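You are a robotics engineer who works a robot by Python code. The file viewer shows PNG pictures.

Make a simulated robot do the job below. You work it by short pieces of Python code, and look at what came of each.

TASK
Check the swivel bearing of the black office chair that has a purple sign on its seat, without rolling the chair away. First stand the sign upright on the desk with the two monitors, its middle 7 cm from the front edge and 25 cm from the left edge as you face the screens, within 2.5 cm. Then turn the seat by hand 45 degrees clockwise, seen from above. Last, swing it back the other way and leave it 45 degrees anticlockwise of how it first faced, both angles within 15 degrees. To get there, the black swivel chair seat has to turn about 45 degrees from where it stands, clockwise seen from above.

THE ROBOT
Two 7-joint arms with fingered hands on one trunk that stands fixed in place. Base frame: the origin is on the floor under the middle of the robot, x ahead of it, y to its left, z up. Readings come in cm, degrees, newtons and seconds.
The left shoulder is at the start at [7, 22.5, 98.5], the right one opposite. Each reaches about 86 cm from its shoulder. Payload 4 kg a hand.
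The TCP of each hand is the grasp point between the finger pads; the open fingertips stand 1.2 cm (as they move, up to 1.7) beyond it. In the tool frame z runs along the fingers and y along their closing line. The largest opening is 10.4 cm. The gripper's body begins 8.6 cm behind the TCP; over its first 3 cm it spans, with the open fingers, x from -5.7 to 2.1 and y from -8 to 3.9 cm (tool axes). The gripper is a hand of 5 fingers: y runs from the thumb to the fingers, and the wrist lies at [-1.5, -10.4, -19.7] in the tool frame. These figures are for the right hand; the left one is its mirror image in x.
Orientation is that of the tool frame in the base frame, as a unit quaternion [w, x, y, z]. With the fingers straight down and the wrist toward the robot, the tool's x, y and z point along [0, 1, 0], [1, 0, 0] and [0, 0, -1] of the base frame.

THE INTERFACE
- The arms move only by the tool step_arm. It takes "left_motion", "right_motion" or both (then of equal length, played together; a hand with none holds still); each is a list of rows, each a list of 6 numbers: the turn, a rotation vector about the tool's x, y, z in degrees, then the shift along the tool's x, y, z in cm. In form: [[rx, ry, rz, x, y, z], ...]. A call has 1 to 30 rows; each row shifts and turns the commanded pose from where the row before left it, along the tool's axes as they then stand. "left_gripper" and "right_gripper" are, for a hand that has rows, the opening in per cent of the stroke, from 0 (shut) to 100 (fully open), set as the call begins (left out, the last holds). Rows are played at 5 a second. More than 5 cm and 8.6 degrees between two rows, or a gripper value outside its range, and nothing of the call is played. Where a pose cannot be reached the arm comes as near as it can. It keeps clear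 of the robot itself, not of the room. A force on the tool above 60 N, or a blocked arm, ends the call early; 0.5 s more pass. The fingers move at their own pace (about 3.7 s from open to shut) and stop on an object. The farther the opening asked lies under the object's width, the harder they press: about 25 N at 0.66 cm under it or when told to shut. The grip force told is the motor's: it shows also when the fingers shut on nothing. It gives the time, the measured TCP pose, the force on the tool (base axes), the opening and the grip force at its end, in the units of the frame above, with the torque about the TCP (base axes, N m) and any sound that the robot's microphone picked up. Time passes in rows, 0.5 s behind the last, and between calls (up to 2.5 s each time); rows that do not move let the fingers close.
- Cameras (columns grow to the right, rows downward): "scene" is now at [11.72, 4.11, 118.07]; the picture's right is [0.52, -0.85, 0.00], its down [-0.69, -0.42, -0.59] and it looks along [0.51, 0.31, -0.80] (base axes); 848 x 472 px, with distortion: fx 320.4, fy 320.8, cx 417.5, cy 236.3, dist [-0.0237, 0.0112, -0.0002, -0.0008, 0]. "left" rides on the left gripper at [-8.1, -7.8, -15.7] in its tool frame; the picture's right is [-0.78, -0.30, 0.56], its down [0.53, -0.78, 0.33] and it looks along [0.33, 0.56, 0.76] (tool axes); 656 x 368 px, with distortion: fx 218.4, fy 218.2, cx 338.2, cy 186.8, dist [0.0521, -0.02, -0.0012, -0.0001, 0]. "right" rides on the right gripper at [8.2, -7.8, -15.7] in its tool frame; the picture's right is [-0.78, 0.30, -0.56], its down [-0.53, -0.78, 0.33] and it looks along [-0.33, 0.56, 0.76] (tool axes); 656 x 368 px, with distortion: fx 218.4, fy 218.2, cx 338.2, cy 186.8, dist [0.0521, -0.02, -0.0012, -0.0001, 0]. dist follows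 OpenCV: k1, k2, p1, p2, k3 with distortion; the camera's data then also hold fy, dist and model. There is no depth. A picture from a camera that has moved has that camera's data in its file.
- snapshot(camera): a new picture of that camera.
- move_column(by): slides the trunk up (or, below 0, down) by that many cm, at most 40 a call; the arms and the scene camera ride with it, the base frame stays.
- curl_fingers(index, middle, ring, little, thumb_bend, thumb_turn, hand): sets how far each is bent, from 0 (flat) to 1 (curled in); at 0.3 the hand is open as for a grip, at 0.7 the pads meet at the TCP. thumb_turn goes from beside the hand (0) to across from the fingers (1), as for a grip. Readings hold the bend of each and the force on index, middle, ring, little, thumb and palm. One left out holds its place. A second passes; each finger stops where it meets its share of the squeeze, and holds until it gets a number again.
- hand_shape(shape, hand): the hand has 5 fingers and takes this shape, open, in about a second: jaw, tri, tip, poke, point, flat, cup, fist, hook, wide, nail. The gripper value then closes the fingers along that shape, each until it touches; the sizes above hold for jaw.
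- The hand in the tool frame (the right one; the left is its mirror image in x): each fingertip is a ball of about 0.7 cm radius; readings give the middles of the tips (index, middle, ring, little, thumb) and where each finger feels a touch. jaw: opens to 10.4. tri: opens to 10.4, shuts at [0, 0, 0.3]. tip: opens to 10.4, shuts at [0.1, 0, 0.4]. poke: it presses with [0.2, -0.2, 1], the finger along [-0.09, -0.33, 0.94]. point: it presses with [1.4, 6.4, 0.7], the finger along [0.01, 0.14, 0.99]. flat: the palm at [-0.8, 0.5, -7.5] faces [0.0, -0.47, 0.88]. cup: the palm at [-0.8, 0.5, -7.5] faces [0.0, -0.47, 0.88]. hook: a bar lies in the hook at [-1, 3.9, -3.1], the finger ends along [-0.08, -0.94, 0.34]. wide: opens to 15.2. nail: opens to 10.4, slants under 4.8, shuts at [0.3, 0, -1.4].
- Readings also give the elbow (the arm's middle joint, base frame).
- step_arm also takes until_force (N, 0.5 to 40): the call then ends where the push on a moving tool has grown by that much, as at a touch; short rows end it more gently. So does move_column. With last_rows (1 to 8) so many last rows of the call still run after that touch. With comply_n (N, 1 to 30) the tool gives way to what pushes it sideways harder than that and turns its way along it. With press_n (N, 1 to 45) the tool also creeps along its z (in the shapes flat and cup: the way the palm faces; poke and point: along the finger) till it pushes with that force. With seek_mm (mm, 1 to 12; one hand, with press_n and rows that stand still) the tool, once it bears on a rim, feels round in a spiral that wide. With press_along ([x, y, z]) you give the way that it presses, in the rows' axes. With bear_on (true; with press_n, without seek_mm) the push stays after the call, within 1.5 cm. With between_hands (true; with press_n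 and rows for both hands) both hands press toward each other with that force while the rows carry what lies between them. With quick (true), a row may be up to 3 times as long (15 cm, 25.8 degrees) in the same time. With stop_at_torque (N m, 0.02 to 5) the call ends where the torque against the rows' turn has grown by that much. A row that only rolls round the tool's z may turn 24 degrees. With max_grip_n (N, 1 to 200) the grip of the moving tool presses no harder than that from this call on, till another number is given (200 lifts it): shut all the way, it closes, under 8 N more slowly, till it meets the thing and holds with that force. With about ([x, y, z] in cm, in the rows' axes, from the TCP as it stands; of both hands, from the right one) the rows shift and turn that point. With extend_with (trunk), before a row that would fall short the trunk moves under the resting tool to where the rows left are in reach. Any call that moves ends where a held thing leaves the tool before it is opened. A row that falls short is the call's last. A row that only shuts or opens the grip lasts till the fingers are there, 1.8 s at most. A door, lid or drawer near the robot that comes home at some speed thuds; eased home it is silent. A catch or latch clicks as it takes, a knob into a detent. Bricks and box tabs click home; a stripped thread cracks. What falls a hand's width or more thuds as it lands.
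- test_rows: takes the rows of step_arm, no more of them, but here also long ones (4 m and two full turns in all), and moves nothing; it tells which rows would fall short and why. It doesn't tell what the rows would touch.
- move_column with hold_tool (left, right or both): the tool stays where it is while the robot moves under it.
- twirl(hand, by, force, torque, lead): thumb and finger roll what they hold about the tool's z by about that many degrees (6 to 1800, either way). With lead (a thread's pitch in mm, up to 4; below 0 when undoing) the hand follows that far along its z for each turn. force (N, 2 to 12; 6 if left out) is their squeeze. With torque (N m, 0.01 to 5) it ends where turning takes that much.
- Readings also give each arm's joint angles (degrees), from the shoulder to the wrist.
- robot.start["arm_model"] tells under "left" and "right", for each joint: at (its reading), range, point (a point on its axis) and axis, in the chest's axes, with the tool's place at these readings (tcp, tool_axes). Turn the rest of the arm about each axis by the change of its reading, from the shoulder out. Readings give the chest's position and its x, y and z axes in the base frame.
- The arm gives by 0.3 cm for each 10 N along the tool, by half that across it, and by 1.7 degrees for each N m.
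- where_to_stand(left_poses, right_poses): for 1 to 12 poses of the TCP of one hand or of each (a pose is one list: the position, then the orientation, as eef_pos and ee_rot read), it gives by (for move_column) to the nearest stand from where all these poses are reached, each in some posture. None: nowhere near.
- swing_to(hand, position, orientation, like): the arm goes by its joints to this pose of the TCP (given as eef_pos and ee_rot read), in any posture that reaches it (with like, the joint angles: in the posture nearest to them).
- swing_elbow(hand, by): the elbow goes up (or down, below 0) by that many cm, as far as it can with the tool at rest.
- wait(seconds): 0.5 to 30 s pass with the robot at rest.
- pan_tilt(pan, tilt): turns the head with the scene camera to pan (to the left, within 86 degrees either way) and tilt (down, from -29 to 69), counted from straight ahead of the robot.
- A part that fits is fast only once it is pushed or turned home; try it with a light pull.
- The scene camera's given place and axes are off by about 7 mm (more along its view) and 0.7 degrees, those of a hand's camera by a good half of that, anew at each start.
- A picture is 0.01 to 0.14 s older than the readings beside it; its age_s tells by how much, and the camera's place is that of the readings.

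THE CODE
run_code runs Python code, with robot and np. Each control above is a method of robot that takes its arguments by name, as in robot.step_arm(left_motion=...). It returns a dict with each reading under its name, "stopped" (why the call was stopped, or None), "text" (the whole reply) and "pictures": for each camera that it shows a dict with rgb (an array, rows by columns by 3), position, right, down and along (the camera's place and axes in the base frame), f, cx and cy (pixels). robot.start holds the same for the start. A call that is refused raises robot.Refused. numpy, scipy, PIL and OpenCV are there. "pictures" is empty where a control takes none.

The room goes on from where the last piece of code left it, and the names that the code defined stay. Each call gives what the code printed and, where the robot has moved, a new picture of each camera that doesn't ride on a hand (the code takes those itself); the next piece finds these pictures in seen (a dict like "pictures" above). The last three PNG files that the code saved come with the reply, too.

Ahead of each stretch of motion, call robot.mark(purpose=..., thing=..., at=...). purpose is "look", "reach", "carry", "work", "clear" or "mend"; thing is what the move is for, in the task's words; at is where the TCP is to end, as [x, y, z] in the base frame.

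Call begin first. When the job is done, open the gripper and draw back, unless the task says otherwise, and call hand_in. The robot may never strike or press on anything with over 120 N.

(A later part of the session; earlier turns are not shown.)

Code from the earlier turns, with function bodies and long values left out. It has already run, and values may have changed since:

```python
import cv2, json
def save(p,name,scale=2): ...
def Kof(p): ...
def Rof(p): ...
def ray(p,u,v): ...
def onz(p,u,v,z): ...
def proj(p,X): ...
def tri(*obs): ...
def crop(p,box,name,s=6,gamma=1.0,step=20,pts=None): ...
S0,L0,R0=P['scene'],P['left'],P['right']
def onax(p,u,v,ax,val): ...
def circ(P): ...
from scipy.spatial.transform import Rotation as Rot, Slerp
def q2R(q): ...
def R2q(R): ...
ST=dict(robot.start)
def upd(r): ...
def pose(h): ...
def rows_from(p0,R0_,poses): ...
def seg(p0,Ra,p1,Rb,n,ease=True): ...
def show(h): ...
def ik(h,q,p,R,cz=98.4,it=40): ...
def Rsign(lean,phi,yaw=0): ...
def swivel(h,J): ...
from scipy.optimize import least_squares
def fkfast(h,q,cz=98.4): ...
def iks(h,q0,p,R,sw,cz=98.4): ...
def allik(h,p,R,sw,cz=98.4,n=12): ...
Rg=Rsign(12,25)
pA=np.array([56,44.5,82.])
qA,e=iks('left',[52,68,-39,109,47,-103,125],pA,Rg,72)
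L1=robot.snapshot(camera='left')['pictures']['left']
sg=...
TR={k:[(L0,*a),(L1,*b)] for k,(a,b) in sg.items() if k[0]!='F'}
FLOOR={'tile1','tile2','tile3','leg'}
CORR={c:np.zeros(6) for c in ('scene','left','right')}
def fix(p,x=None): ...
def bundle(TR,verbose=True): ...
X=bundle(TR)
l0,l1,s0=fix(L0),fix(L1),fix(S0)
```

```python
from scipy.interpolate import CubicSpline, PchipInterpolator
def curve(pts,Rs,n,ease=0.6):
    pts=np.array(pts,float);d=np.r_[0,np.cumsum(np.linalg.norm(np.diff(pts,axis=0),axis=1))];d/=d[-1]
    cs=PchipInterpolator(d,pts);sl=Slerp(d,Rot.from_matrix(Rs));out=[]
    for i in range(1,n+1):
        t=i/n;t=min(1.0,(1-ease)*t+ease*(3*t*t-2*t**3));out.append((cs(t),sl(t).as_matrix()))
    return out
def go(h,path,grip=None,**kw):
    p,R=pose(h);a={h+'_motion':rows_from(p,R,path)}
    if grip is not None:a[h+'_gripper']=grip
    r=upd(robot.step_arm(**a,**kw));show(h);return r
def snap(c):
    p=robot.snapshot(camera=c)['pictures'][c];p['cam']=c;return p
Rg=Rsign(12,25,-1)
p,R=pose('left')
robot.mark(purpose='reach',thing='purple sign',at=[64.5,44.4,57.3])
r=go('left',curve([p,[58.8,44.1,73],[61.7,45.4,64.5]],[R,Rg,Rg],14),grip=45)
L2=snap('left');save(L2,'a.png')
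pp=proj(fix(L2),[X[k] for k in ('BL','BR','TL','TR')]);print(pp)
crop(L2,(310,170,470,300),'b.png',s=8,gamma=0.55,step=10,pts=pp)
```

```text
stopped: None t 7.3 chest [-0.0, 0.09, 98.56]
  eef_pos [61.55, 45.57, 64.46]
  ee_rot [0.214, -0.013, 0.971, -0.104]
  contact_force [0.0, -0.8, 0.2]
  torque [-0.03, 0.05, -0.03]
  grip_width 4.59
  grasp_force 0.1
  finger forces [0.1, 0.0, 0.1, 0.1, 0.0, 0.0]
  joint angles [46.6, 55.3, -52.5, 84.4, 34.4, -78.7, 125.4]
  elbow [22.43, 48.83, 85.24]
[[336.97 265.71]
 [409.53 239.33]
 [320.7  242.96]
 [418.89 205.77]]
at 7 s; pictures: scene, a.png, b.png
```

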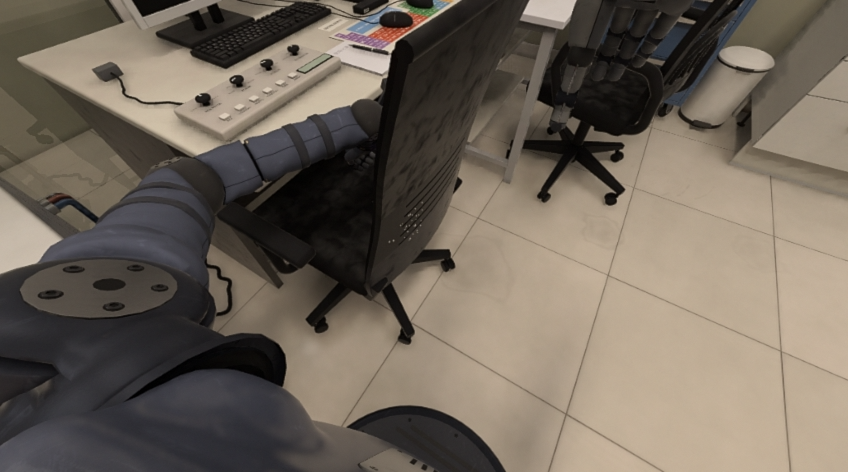

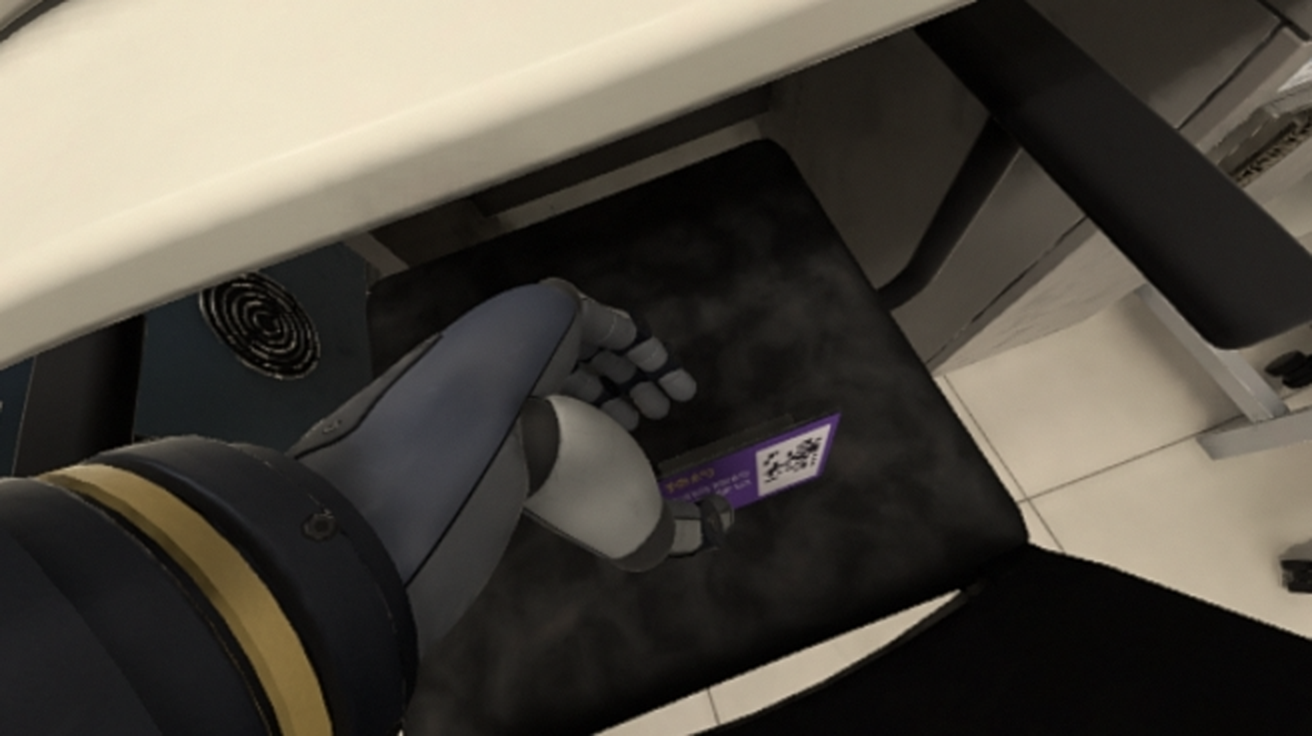

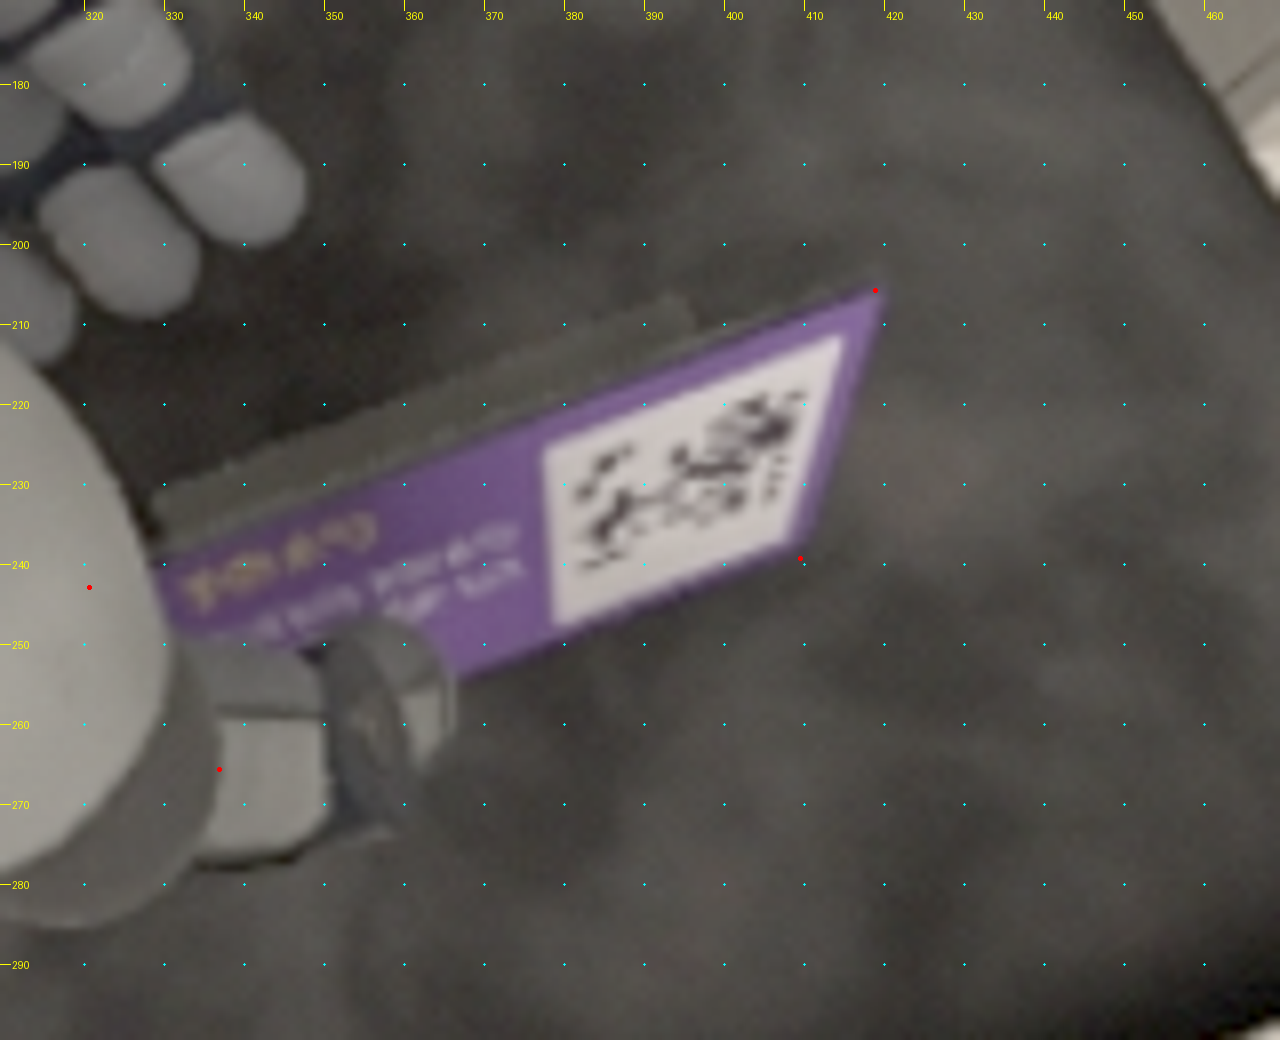

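```python
p,R=pose('left');pG=np.array([64.5,44.6,57.3])
robot.mark(purpose='reach',thing='purple sign',at=pG.tolist())
r=go('left',seg(p,R,pG,Rg,7),grip=28)
if not r['stopped'] and np.linalg.norm(ST['left_contact_force'])<2:
    r=upd(robot.step_arm(left_motion=[[0]*6]*3,left_gripper=0,max_grip_n=15));show('left')
print(ST['left_fingertips'])
L3=snap('left');save(L3,'a.png')
pp=proj(fix(L3),[X[k] for k in ('BL','BR','TL','TR')]);print(pp)
crop(L3,(290,150,450,300),'b.png',s=8,gamma=0.55,step=10,pts=pp)
```

```text
stopped: None t 9.1 chest [0.01, 0.08, 98.53]
  eef_pos [64.58, 44.49, 57.24]
  ee_rot [0.214, -0.013, 0.971, -0.104]
  contact_force [-0.2, -0.8, 0.4]
  torque [-0.02, 0.03, 0.03]
  grip_width 2.77
  grasp_force 0.1
  finger forces [0.0, 0.1, 0.0, 0.0, 0.0, 0.1]
  joint angles [46.3, 46.2, -56.1, 69.3, 30.0, -69.5, 125.4]
  elbow [25.32, 45.3, 82.59]
stopped: None t 11.0 chest [0.01, 0.08, 98.53]
  eef_pos [64.57, 44.51, 57.29]
  ee_rot [0.214, -0.013, 0.971, -0.103]
  contact_force [-0.6, 0.1, -0.4]
  torque [0.06, -0.08, -0.01]
  grip_width 0.02
  grasp_force 15.0
  finger forces [10.3, 2.2, 2.0, 0.0, 14.3, 0.0]
  joint angles [46.3, 46.2, -56.1, 69.4, 29.8, -69.5, 125.5]
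  elbow [25.17, 44.88, 82.6]
[[-0.42, 0.29, 0.42], [1.06, 0.34, 0.26], [2.76, 0.14, 0.12], [4.17, 0.19, -1.23], [0.0, -1.04, 0.27]]
[[302.51 266.1 ]
 [393.38 232.82]
 [262.25 234.92]
 [398.41 183.52]]
at 11 s; pictures: scene, a.png, b.png
```

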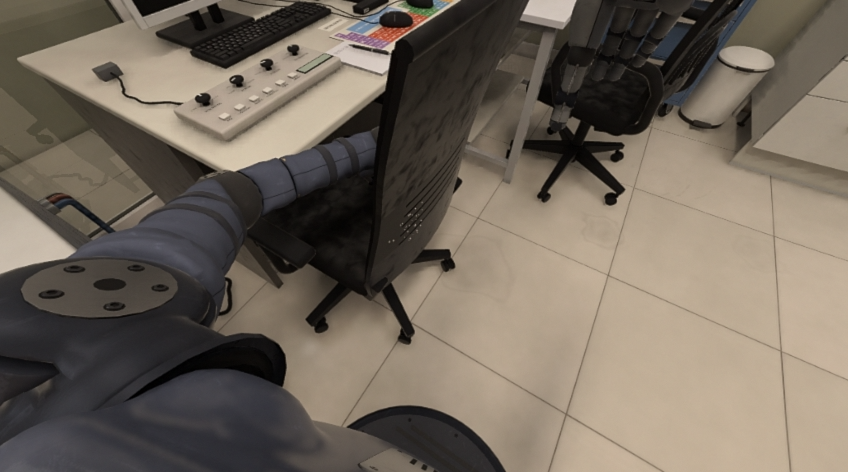

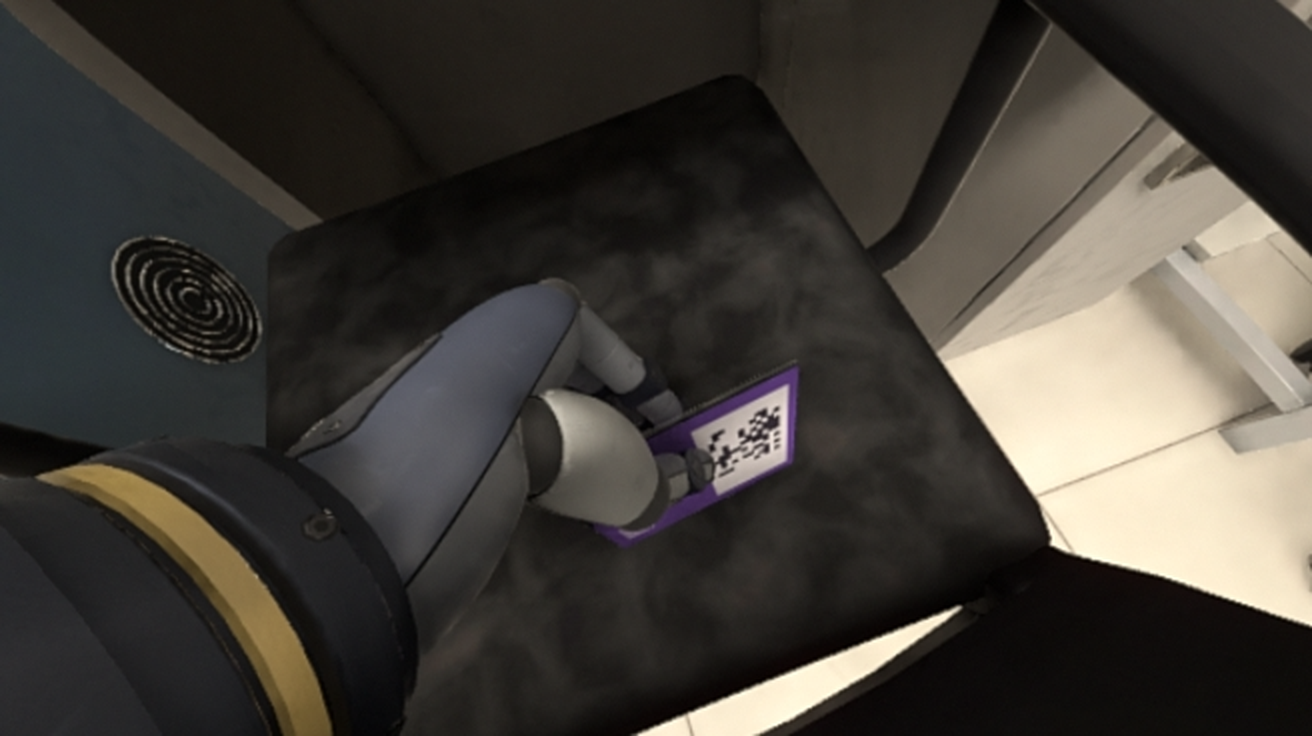

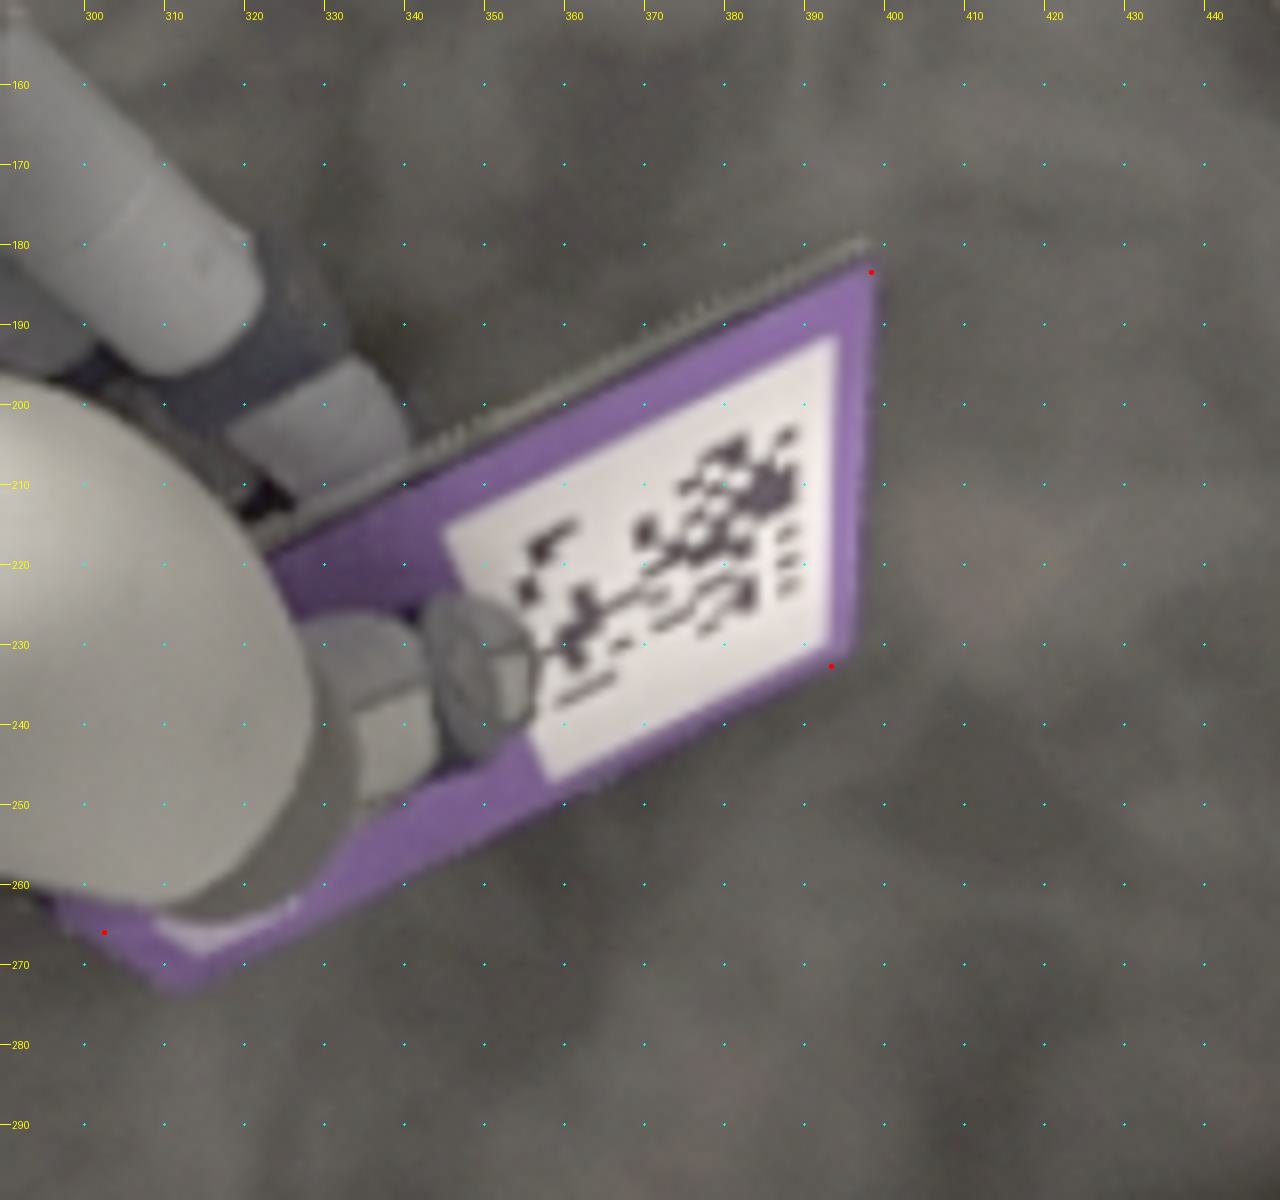

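```python
p,R=pose('left');Rp=Rsign(12,25,-5)
path=curve([p,[62.8,44.3,70],[60.7,44.7,83],[59.5,48.5,88],[58.4,55,88.5],[58.0,59.3,86.3]],[R,Rg,Rg,Rsign(12,25,-2),Rsign(12,25,-4),Rp],24)
print(robot.test_rows(left_motion=rows_from(p,R,path))['text'])
robot.mark(purpose='carry',thing='purple sign',at=[58.0,59.3,83.5])
r=go('left',path)
L4=snap('left');save(L4,'a.png');S4=snap('scene')
crop(S4,(200,0,420,200),'b.png',s=6,step=10)
crop(L4,(290,150,450,300),'c.png',s=8,gamma=0.8,step=10)
```

```text
every row is in reach
left fingertips at the last pose, as now bent (base frame): [[58.5, 59.5, 86.1], [57.1, 59.5, 85.5], [55.4, 59.3, 85.1], [53.6, 59.7, 85.6], [58.0, 58.2, 86.3]]
stopped: None t 16.3 chest [0.06, -0.07, 98.4]
  eef_pos [57.76, 59.22, 86.03]
  ee_rot [0.214, 0.019, 0.971, -0.109]
  contact_force [0.7, -0.1, -0.8]
  torque [0.0, -0.01, -0.02]
  grip_width 0.02
  grasp_force 14.5
  finger forces [11.6, 0.9, 3.0, 0.1, 15.2, 0.0]
  joint angles [64.0, 71.5, -42.6, 80.7, 52.0, -88.0, 95.3]
  elbow [18.27, 53.27, 94.79]
at 16 s; pictures: scene, a.png, b.png, c.png
```

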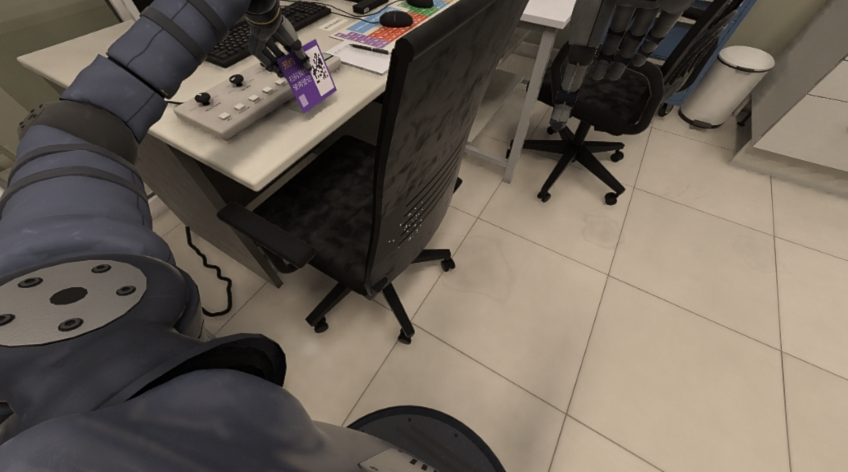

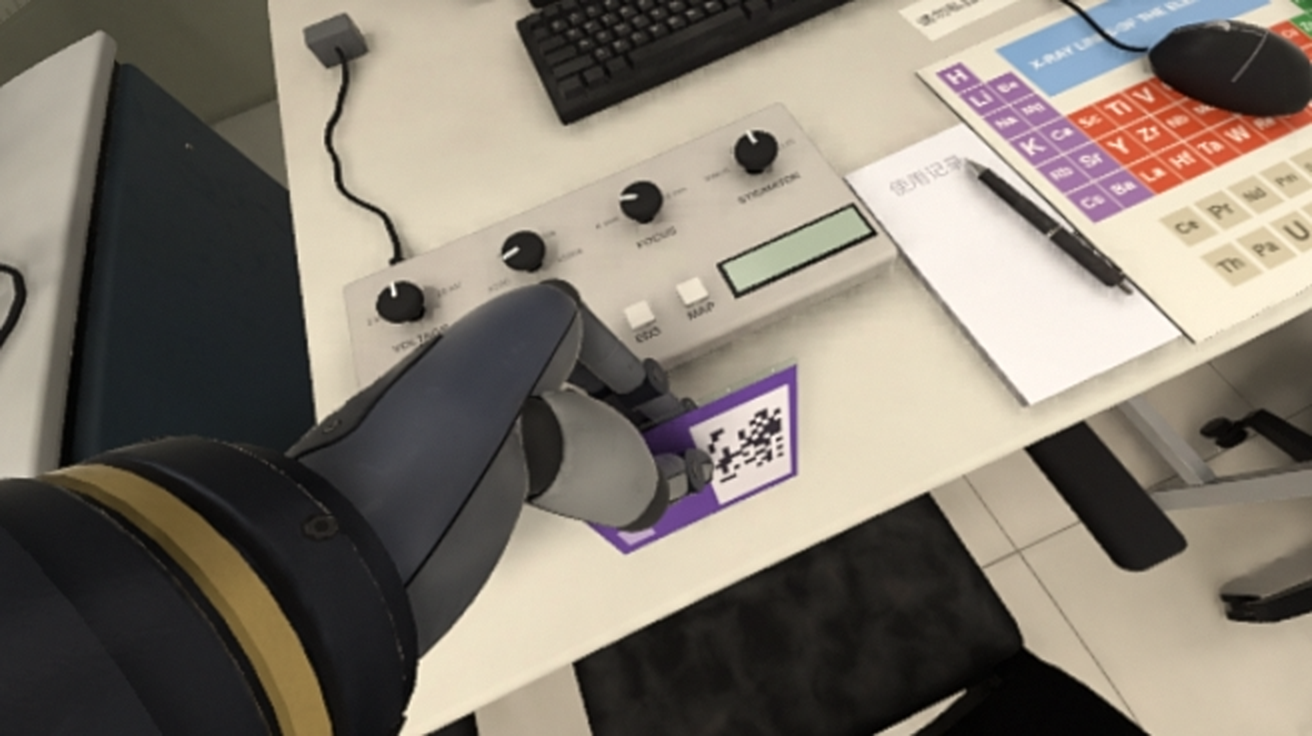

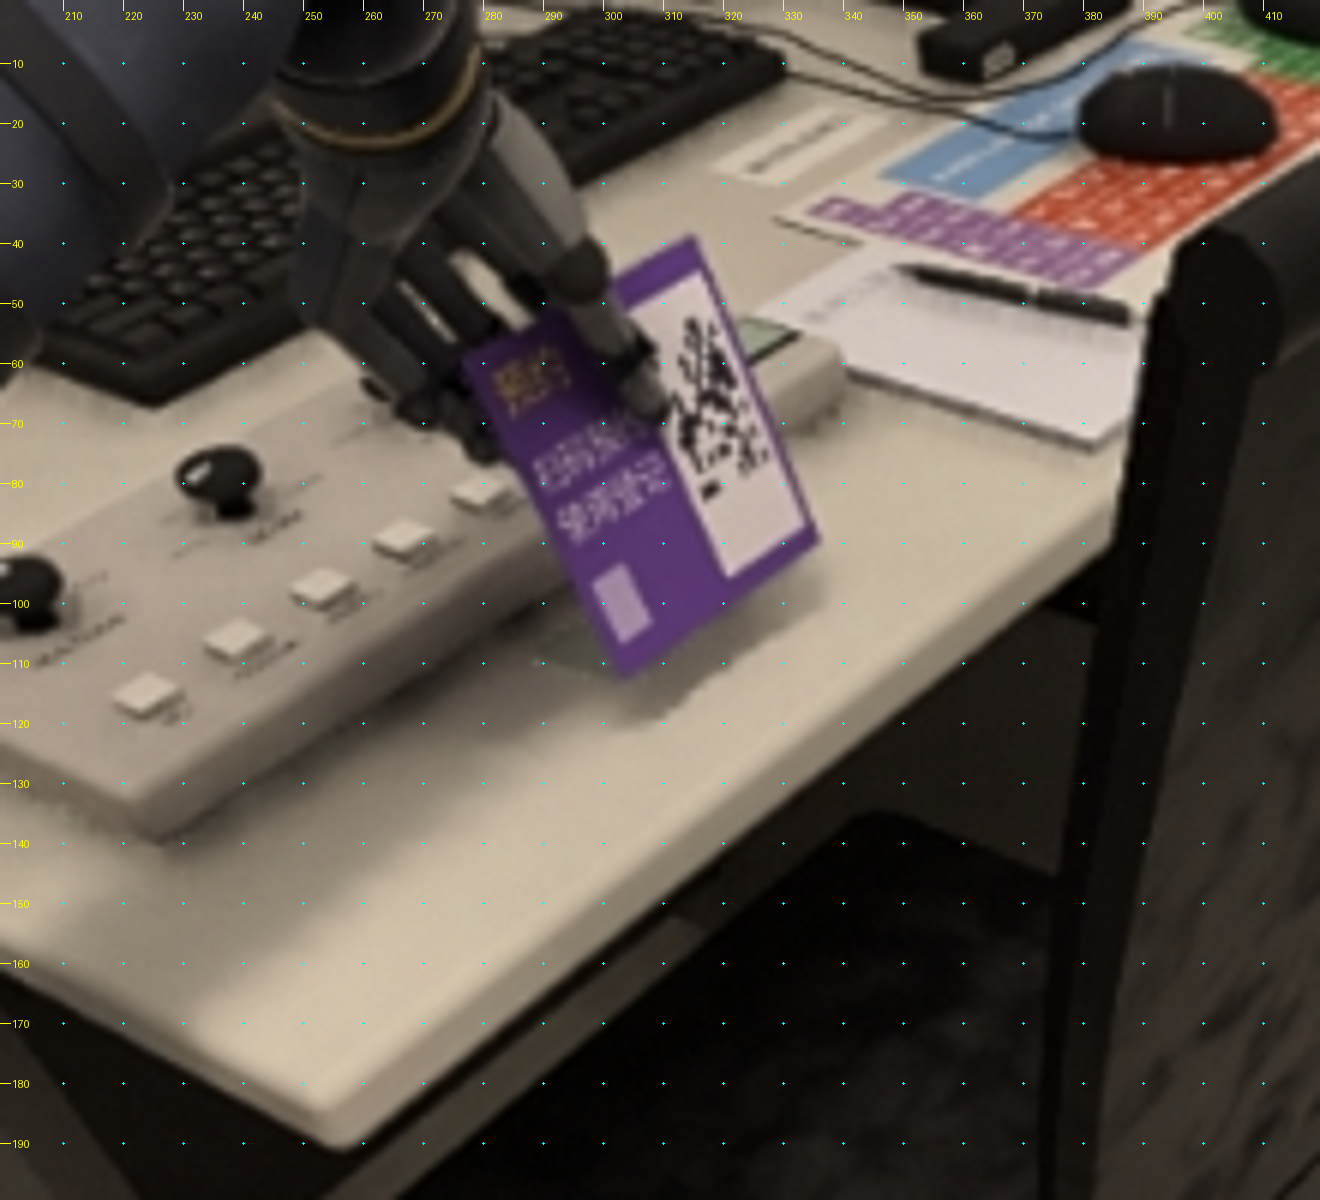

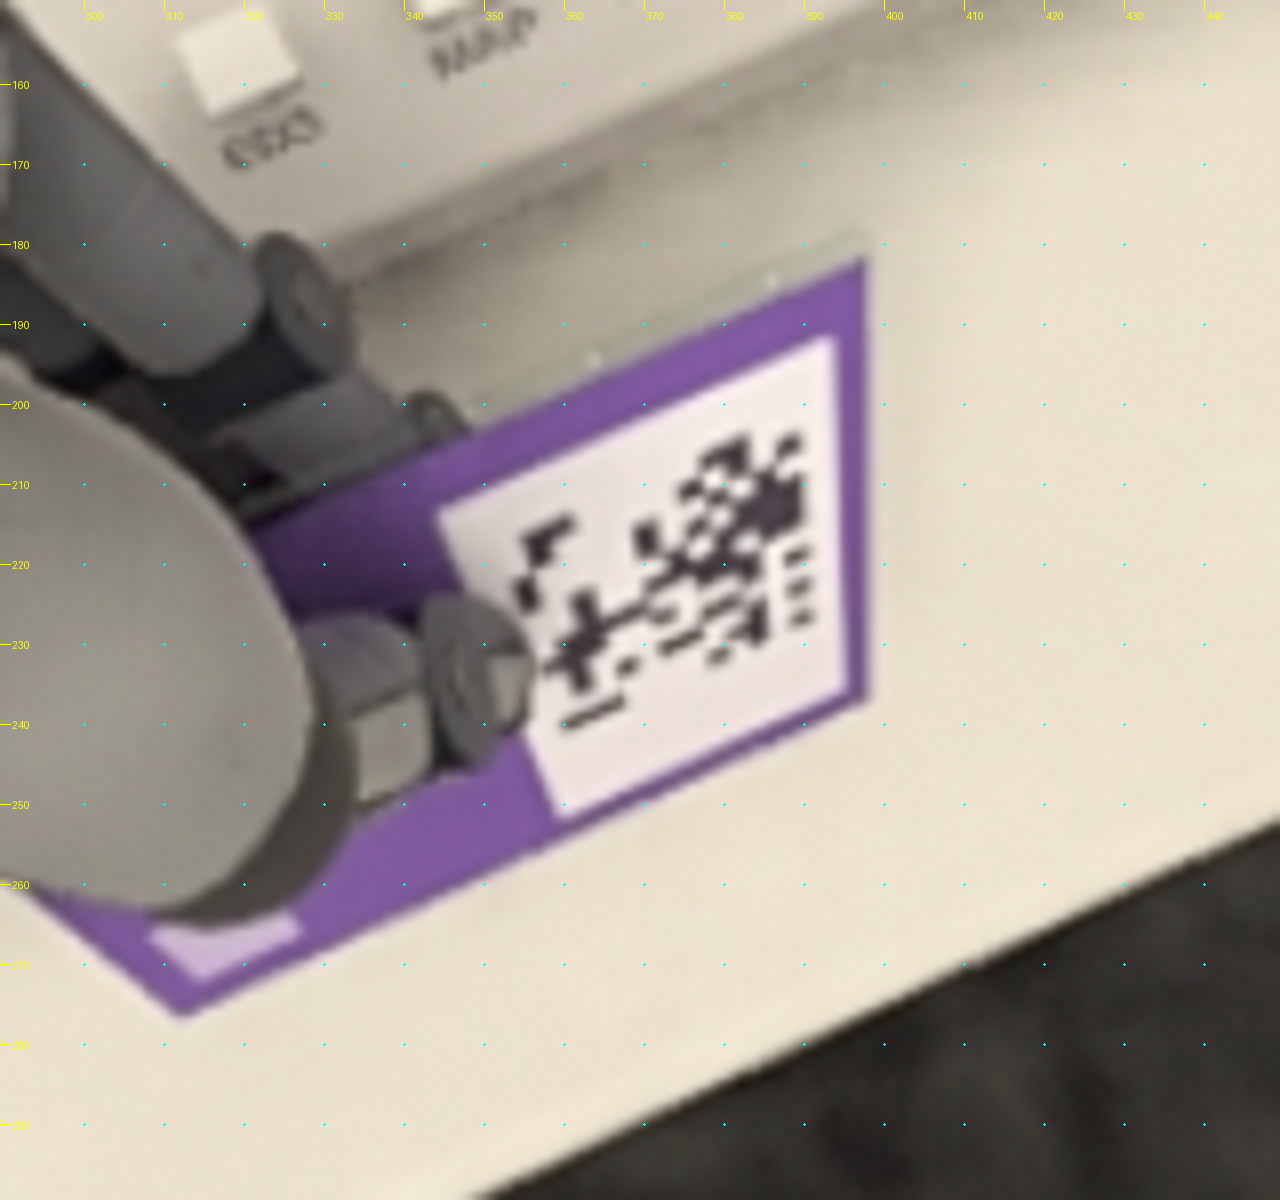

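```python
TR['BR'].append((L2,410.3,237.8));TR['TR'].append((L2,420.3,205.3))
TR['hBL']=[(S4,303.3,112.7),(L4,312,277)];TR['hBR']=[(S4,336.3,89.5),(L4,398.3,237)];TR['hTR']=[(S4,315,38.3),(L4,397.8,181.2)]
TR['hW1']=[(S4,320.8,96),(L4,359.3,252)];TR['hW2']=[(S4,315.7,44.3),(L4,393.7,191.3)]
TR['lcd1'].append((L4,358.3,131.5));TR['lcd2'].append((L4,367.5,149));TR['lcd3'].append((L4,438.5,116.3));TR['lcd4'].append((L4,426,100.8))
TR['paper'].append((L4,515,201.5));TR['boxBL'].append((L4,171,143))
X=bundle(TR,False)
for k in ['BL','BR','TL','TR','hBL','hBR','hTR','paper','dcorner','lcd2']:print(k,X[k],[round(float(np.linalg.norm(proj(fix(p),X[k])[0]-[u,w])),1) for p,u,w in TR[k]])
e=X['hBR']-X['hBL'];u=X['hTR']-X['hBR'];u0=X['TR']-X['BR']
print('yaw',np.degrees(np.arctan2(e[1],e[0])),'roll',np.degrees(np.arctan2(e[2],e[0])),'lean',np.degrees(np.arctan2(u[1],u[2])),'lean0',np.degrees(np.arctan2(u0[1],u0[2])))
l4=fix(L4)
for z in (75,75.5,76):
    print(z,'front',[onz(l4,a,b,z)[:2].round(1).tolist() for a,b in [(349,299),(449,252.5),(215,364),(640,153)]],'left',[onz(l4,a,b,z)[:2].round(1).tolist() for a,b in [(133.5,0),(145,96),(157.5,210)]])
```

```text
scene [-0.1  -0.49  0.65  0.58 -0.14  0.55]
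left [ 0.27 -0.39  0.2  -0.15  0.66 -0.27]
right [ 0.1   0.37  0.37  0.1  -0.08  0.05]
BL [58.39 43.1  50.63] [0.0, 0.0]
BR [69.49 42.91 50.42] [0.7, 0.5, 0.5]
TL [58.65 45.09 60.56] [0.2, 0.1]
TR [69.7  44.97 60.32] [0.0, 0.5, 0.3]
hBL [52.04 56.67 79.03] [0.2, 0.1]
hBR [62.73 56.54 79.05] [0.2, 0.1]
hTR [62.77 59.42 89.3 ] [0.1, 0.0]
paper [77.7  54.72 76.85] [0.6, 0.1, 0.1, 0.2]
dcorner [33.29 53.12 75.26] [0.0, 0.0]
lcd2 [64.86 68.44 79.06] [0.2, 0.2, 0.1]
yaw -0.721868440352397 roll 0.13380227893120303 lean 15.731110724477862 lean0 11.772272030449795
75 front [[54.5, 52.8], [68.1, 52.7], [37.4, 53.0], [96.6, 53.5]] left [[32.9, 137.2], [32.8, 101.4], [32.6, 75.9]]
75.5 front [[54.6, 52.9], [68.0, 52.7], [37.7, 53.1], [95.9, 53.5]] left [[33.3, 135.8], [33.3, 100.6], [33.0, 75.5]]
76 front [[54.6, 52.9], [67.8, 52.7], [38.0, 53.1], [95.3, 53.5]] left [[33.7, 134.4], [33.7, 99.8], [33.4, 75.2]]
at 16 s; pictures: none, as the robot has not moved
```

```python
p,R=pose('left');Rp2=Rot.from_euler('x',3.7,degrees=True).as_matrix()@R
pP=np.array([58.15,59.75,84.3])
path=seg(p,R,pP,Rp2,4,ease=False)+seg(pP,Rp2,pP-[0,0,2.0],Rp2,10,ease=False)
robot.mark(purpose='carry',thing='purple sign',at=[58.15,59.75,83.3])
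r=go('left',path,until_force=2.5)
L5=snap('left');S5=snap('scene')
crop(S5,(200,0,420,200),'b.png',s=6,step=10)
crop(L5,(290,150,450,300),'c.png',s=8,gamma=0.8,step=10)
```

```text
stopped: stopped in row 10 (left hand): the force on the tool changed by as much as was asked; the commanded pose now lies on the row's line, as far along as the tool got t 18.8 chest [0.04, -0.09, 98.39]
  eef_pos [58.19, 59.94, 83.79]
  ee_rot [0.21, 0.025, 0.974, -0.075]
  contact_force [-0.2, 0.0, 0.2]
  torque [0.02, -0.01, 0.02]
  grip_width 0.02
  grasp_force 14.9
  finger forces [12.0, 0.8, 2.5, 0.1, 15.4, 0.0]
  joint angles [61.1, 71.3, -44.1, 81.6, 48.1, -84.8, 97.0]
  elbow [18.23, 53.08, 94.11]
at 19 s; pictures: scene, b.png, c.png
```

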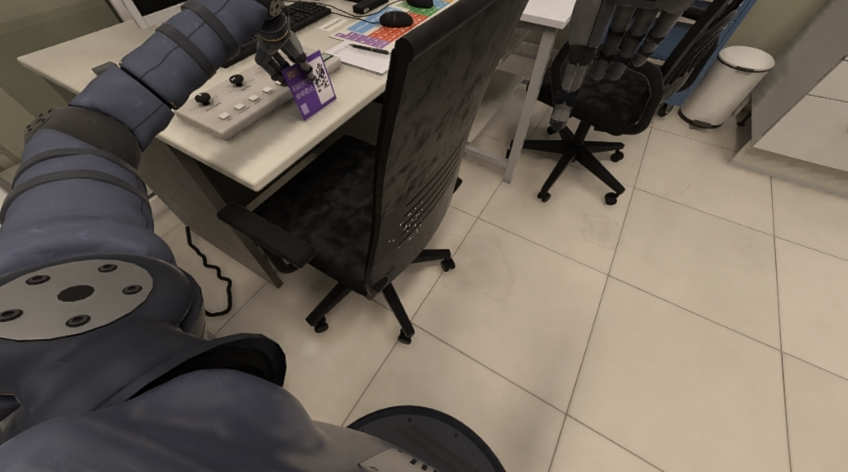

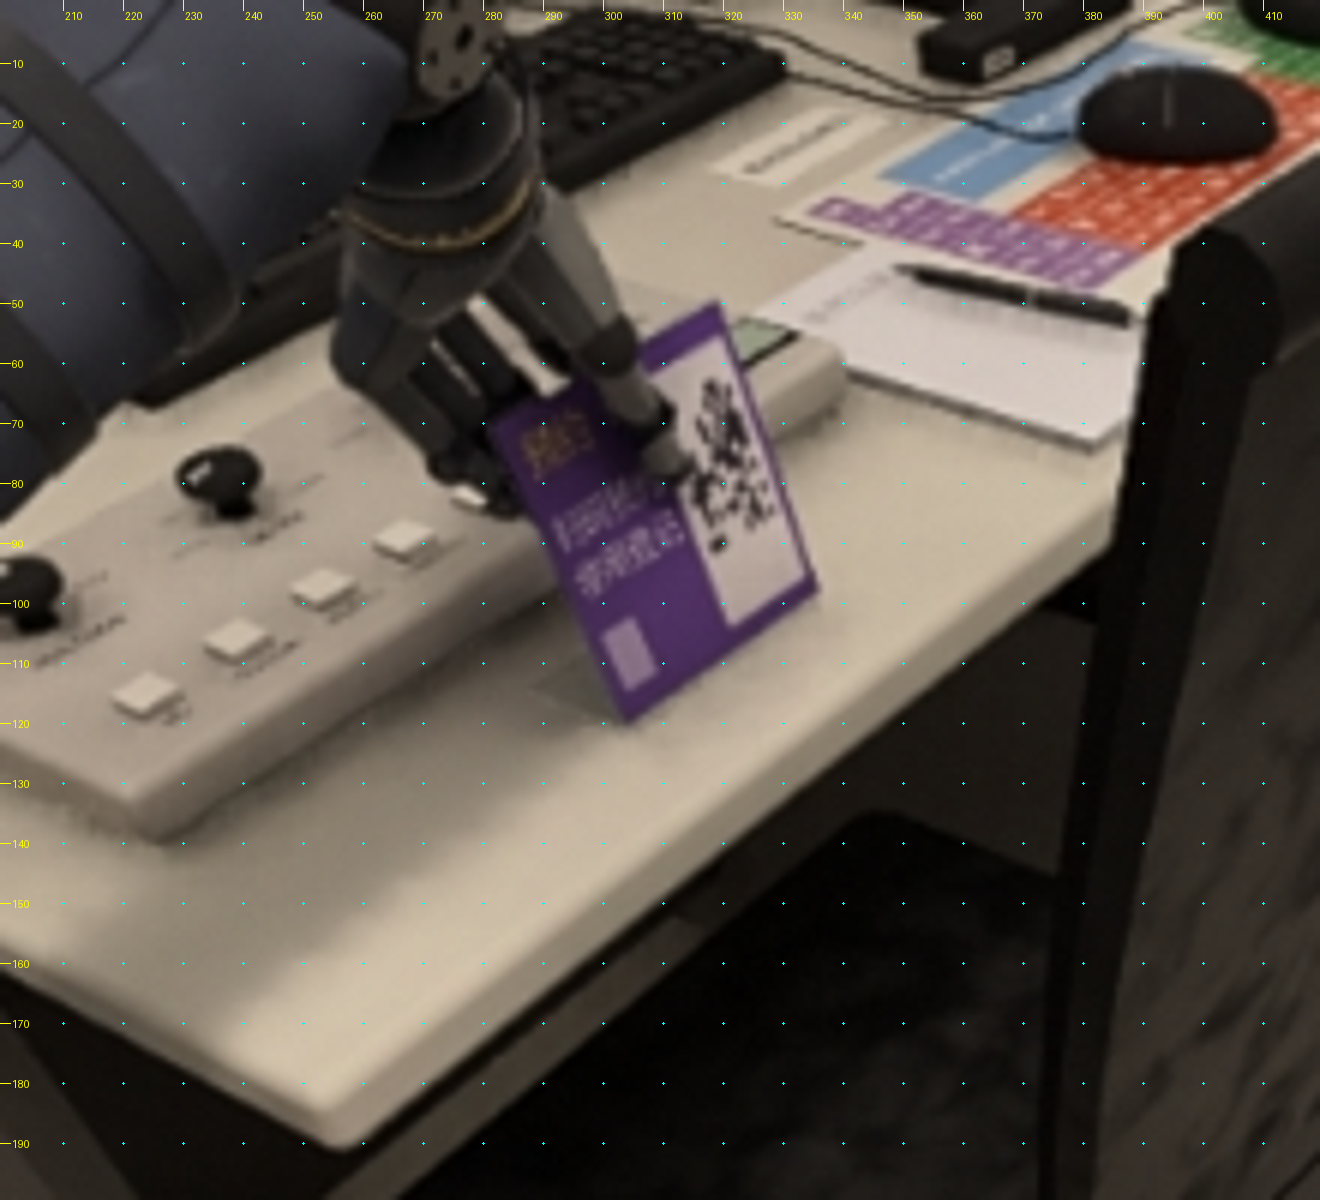

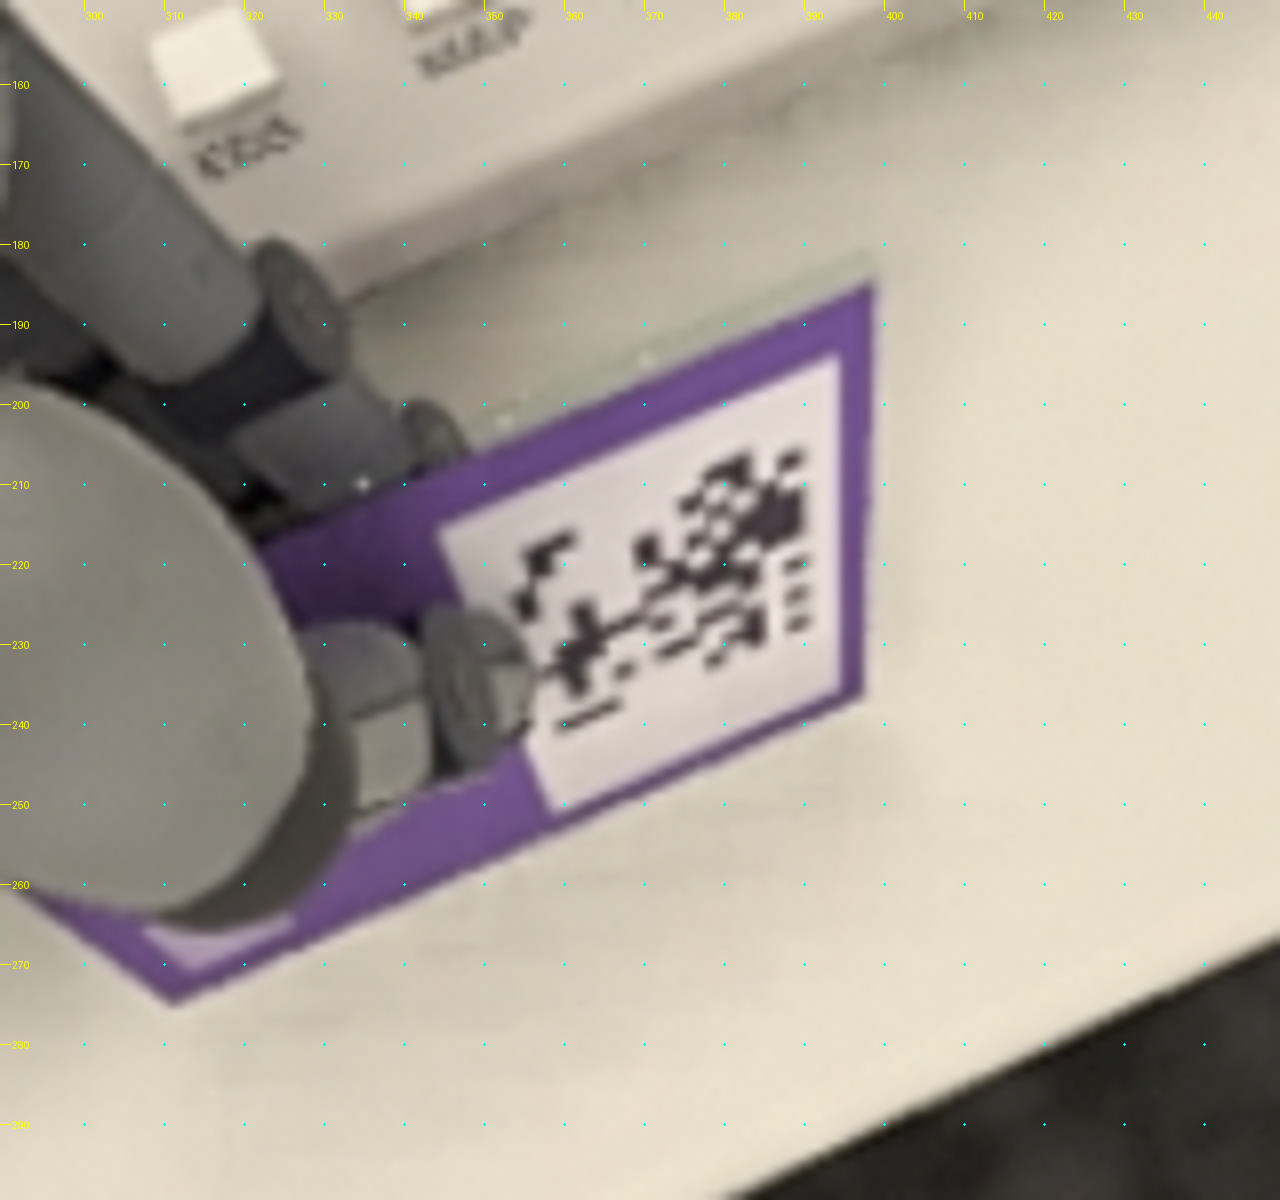

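```python
s5,l5=fix(S5),fix(L5)
a=tri((s5,303.7,120.5),(l5,311,275.5));b=tri((s5,336,97.7),(l5,397.5,236.5));c=tri((s5,319.2,49.3),(l5,398.9,184.3));print(a,b,c)
print('foot',onz(s5,287.5,114,76.7))
s0,r0,l0,l1,l2,l3,l4=[fix(p) for p in (S0,R0,L0,L1,L2,L3,L4)]
def epi(pa,ptsa,pb,polyb):
    polyb=np.array(polyb,float);t=np.linspace(0,len(polyb)-1,300);cs=PchipInterpolator(np.arange(len(polyb)),polyb)(t)
    for u,v in ptsa:
        best=min((tri((pa,u,v),(pb,*q)) for q in cs),key=lambda r:r[1][0]);print('  ',(u,v),best)
print('rear edge');epi(r0,[(0,231),(40,200),(120,141),(220,66),(280,18)],s0,[(409,63),(440,42),(480,15.5),(503,0)])
print('front sil');epi(r0,[(0,110),(60,76),(120,46),(200,11)],s0,[(402,38),(430,20),(461,0)])
print('leg ends',tri((s0,410,333),(r0,141,264)),tri((s0,449,251),(r0,197,179),(l1,603,281)))
print('seat FR',tri((s0,346,135),(l2,385,69),(l3,370,37)),'seat FL',tri((l2,184,143),(l3,135,121)))
print('far arm',tri((l0,367,96),(l1,528,203),(l2,610,174),(l4,561,285)),tri((l0,362,88),(l1,561,191),(l4,593,273)))
print(X['armRO'],X['armRI'])
crop(S0,(360,0,540,120),'a.png',s=8,gamma=0.5,step=10)
crop(S0,(290,230,470,360),'b.png',s=8,gamma=0.5,step=10)
crop(L4,(480,180,656,368),'c.png',s=7,gamma=0.5,step=10)
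```

```text
(array([52.38, 57.97, 76.53]), [0.02, 0.02]) (array([63.06, 57.71, 76.54]), [0.05, 0.05]) (array([63.11, 59.5 , 87.01]), [0.08, 0.08])
foot [52.26 62.68 76.7 ]
rear edge
   (0, 231) (array([ 40.29,  19.43, 104.11]), [0.0, 0.0])
   (40, 200) (array([ 41.55,  19.33, 104.11]), [0.0, 0.0])
   (120, 141) (array([ 44.73,  19.27, 103.96]), [0.01, 0.01])
   (220, 66) (array([ 52.11,  19.3 , 103.5 ]), [0.0, 0.0])
   (280, 18) (array([ 62.67,  20.22, 101.99]), [0.54, 0.54])
front sil
   (0, 110) (array([ 43.36,  21.85, 104.81]), [0.0, 0.0])
   (60, 76) (array([ 45.53,  21.79, 104.79]), [0.0, 0.0])
   (120, 46) (array([ 48.23,  21.73, 104.77]), [0.0, 0.0])
   (200, 11) (array([ 54.98,  22.92, 103.39]), [0.55, 0.55])
leg ends (array([43.55, 27.2 ,  8.7 ]), [0.17, 0.17]) (array([63.87, 24.74, 62.67]), [15.22, 4.08, 19.21])
seat FR (array([80.5 , 75.5 , 48.79]), [0.11, 0.11, 0.09]) seat FL (array([37.4 , 76.01, 48.95]), [0.11, 0.11])
far arm (array([84.44, 41.06, 63.18]), [0.27, 0.07, 0.11, 0.11]) (array([89.52, 40.89, 63.44]), [0.19, 0.26, 0.1])
[27.88 41.43 63.47] [32.22 41.22 63.68]
at 19 s; pictures: a.png, b.png, c.png
```

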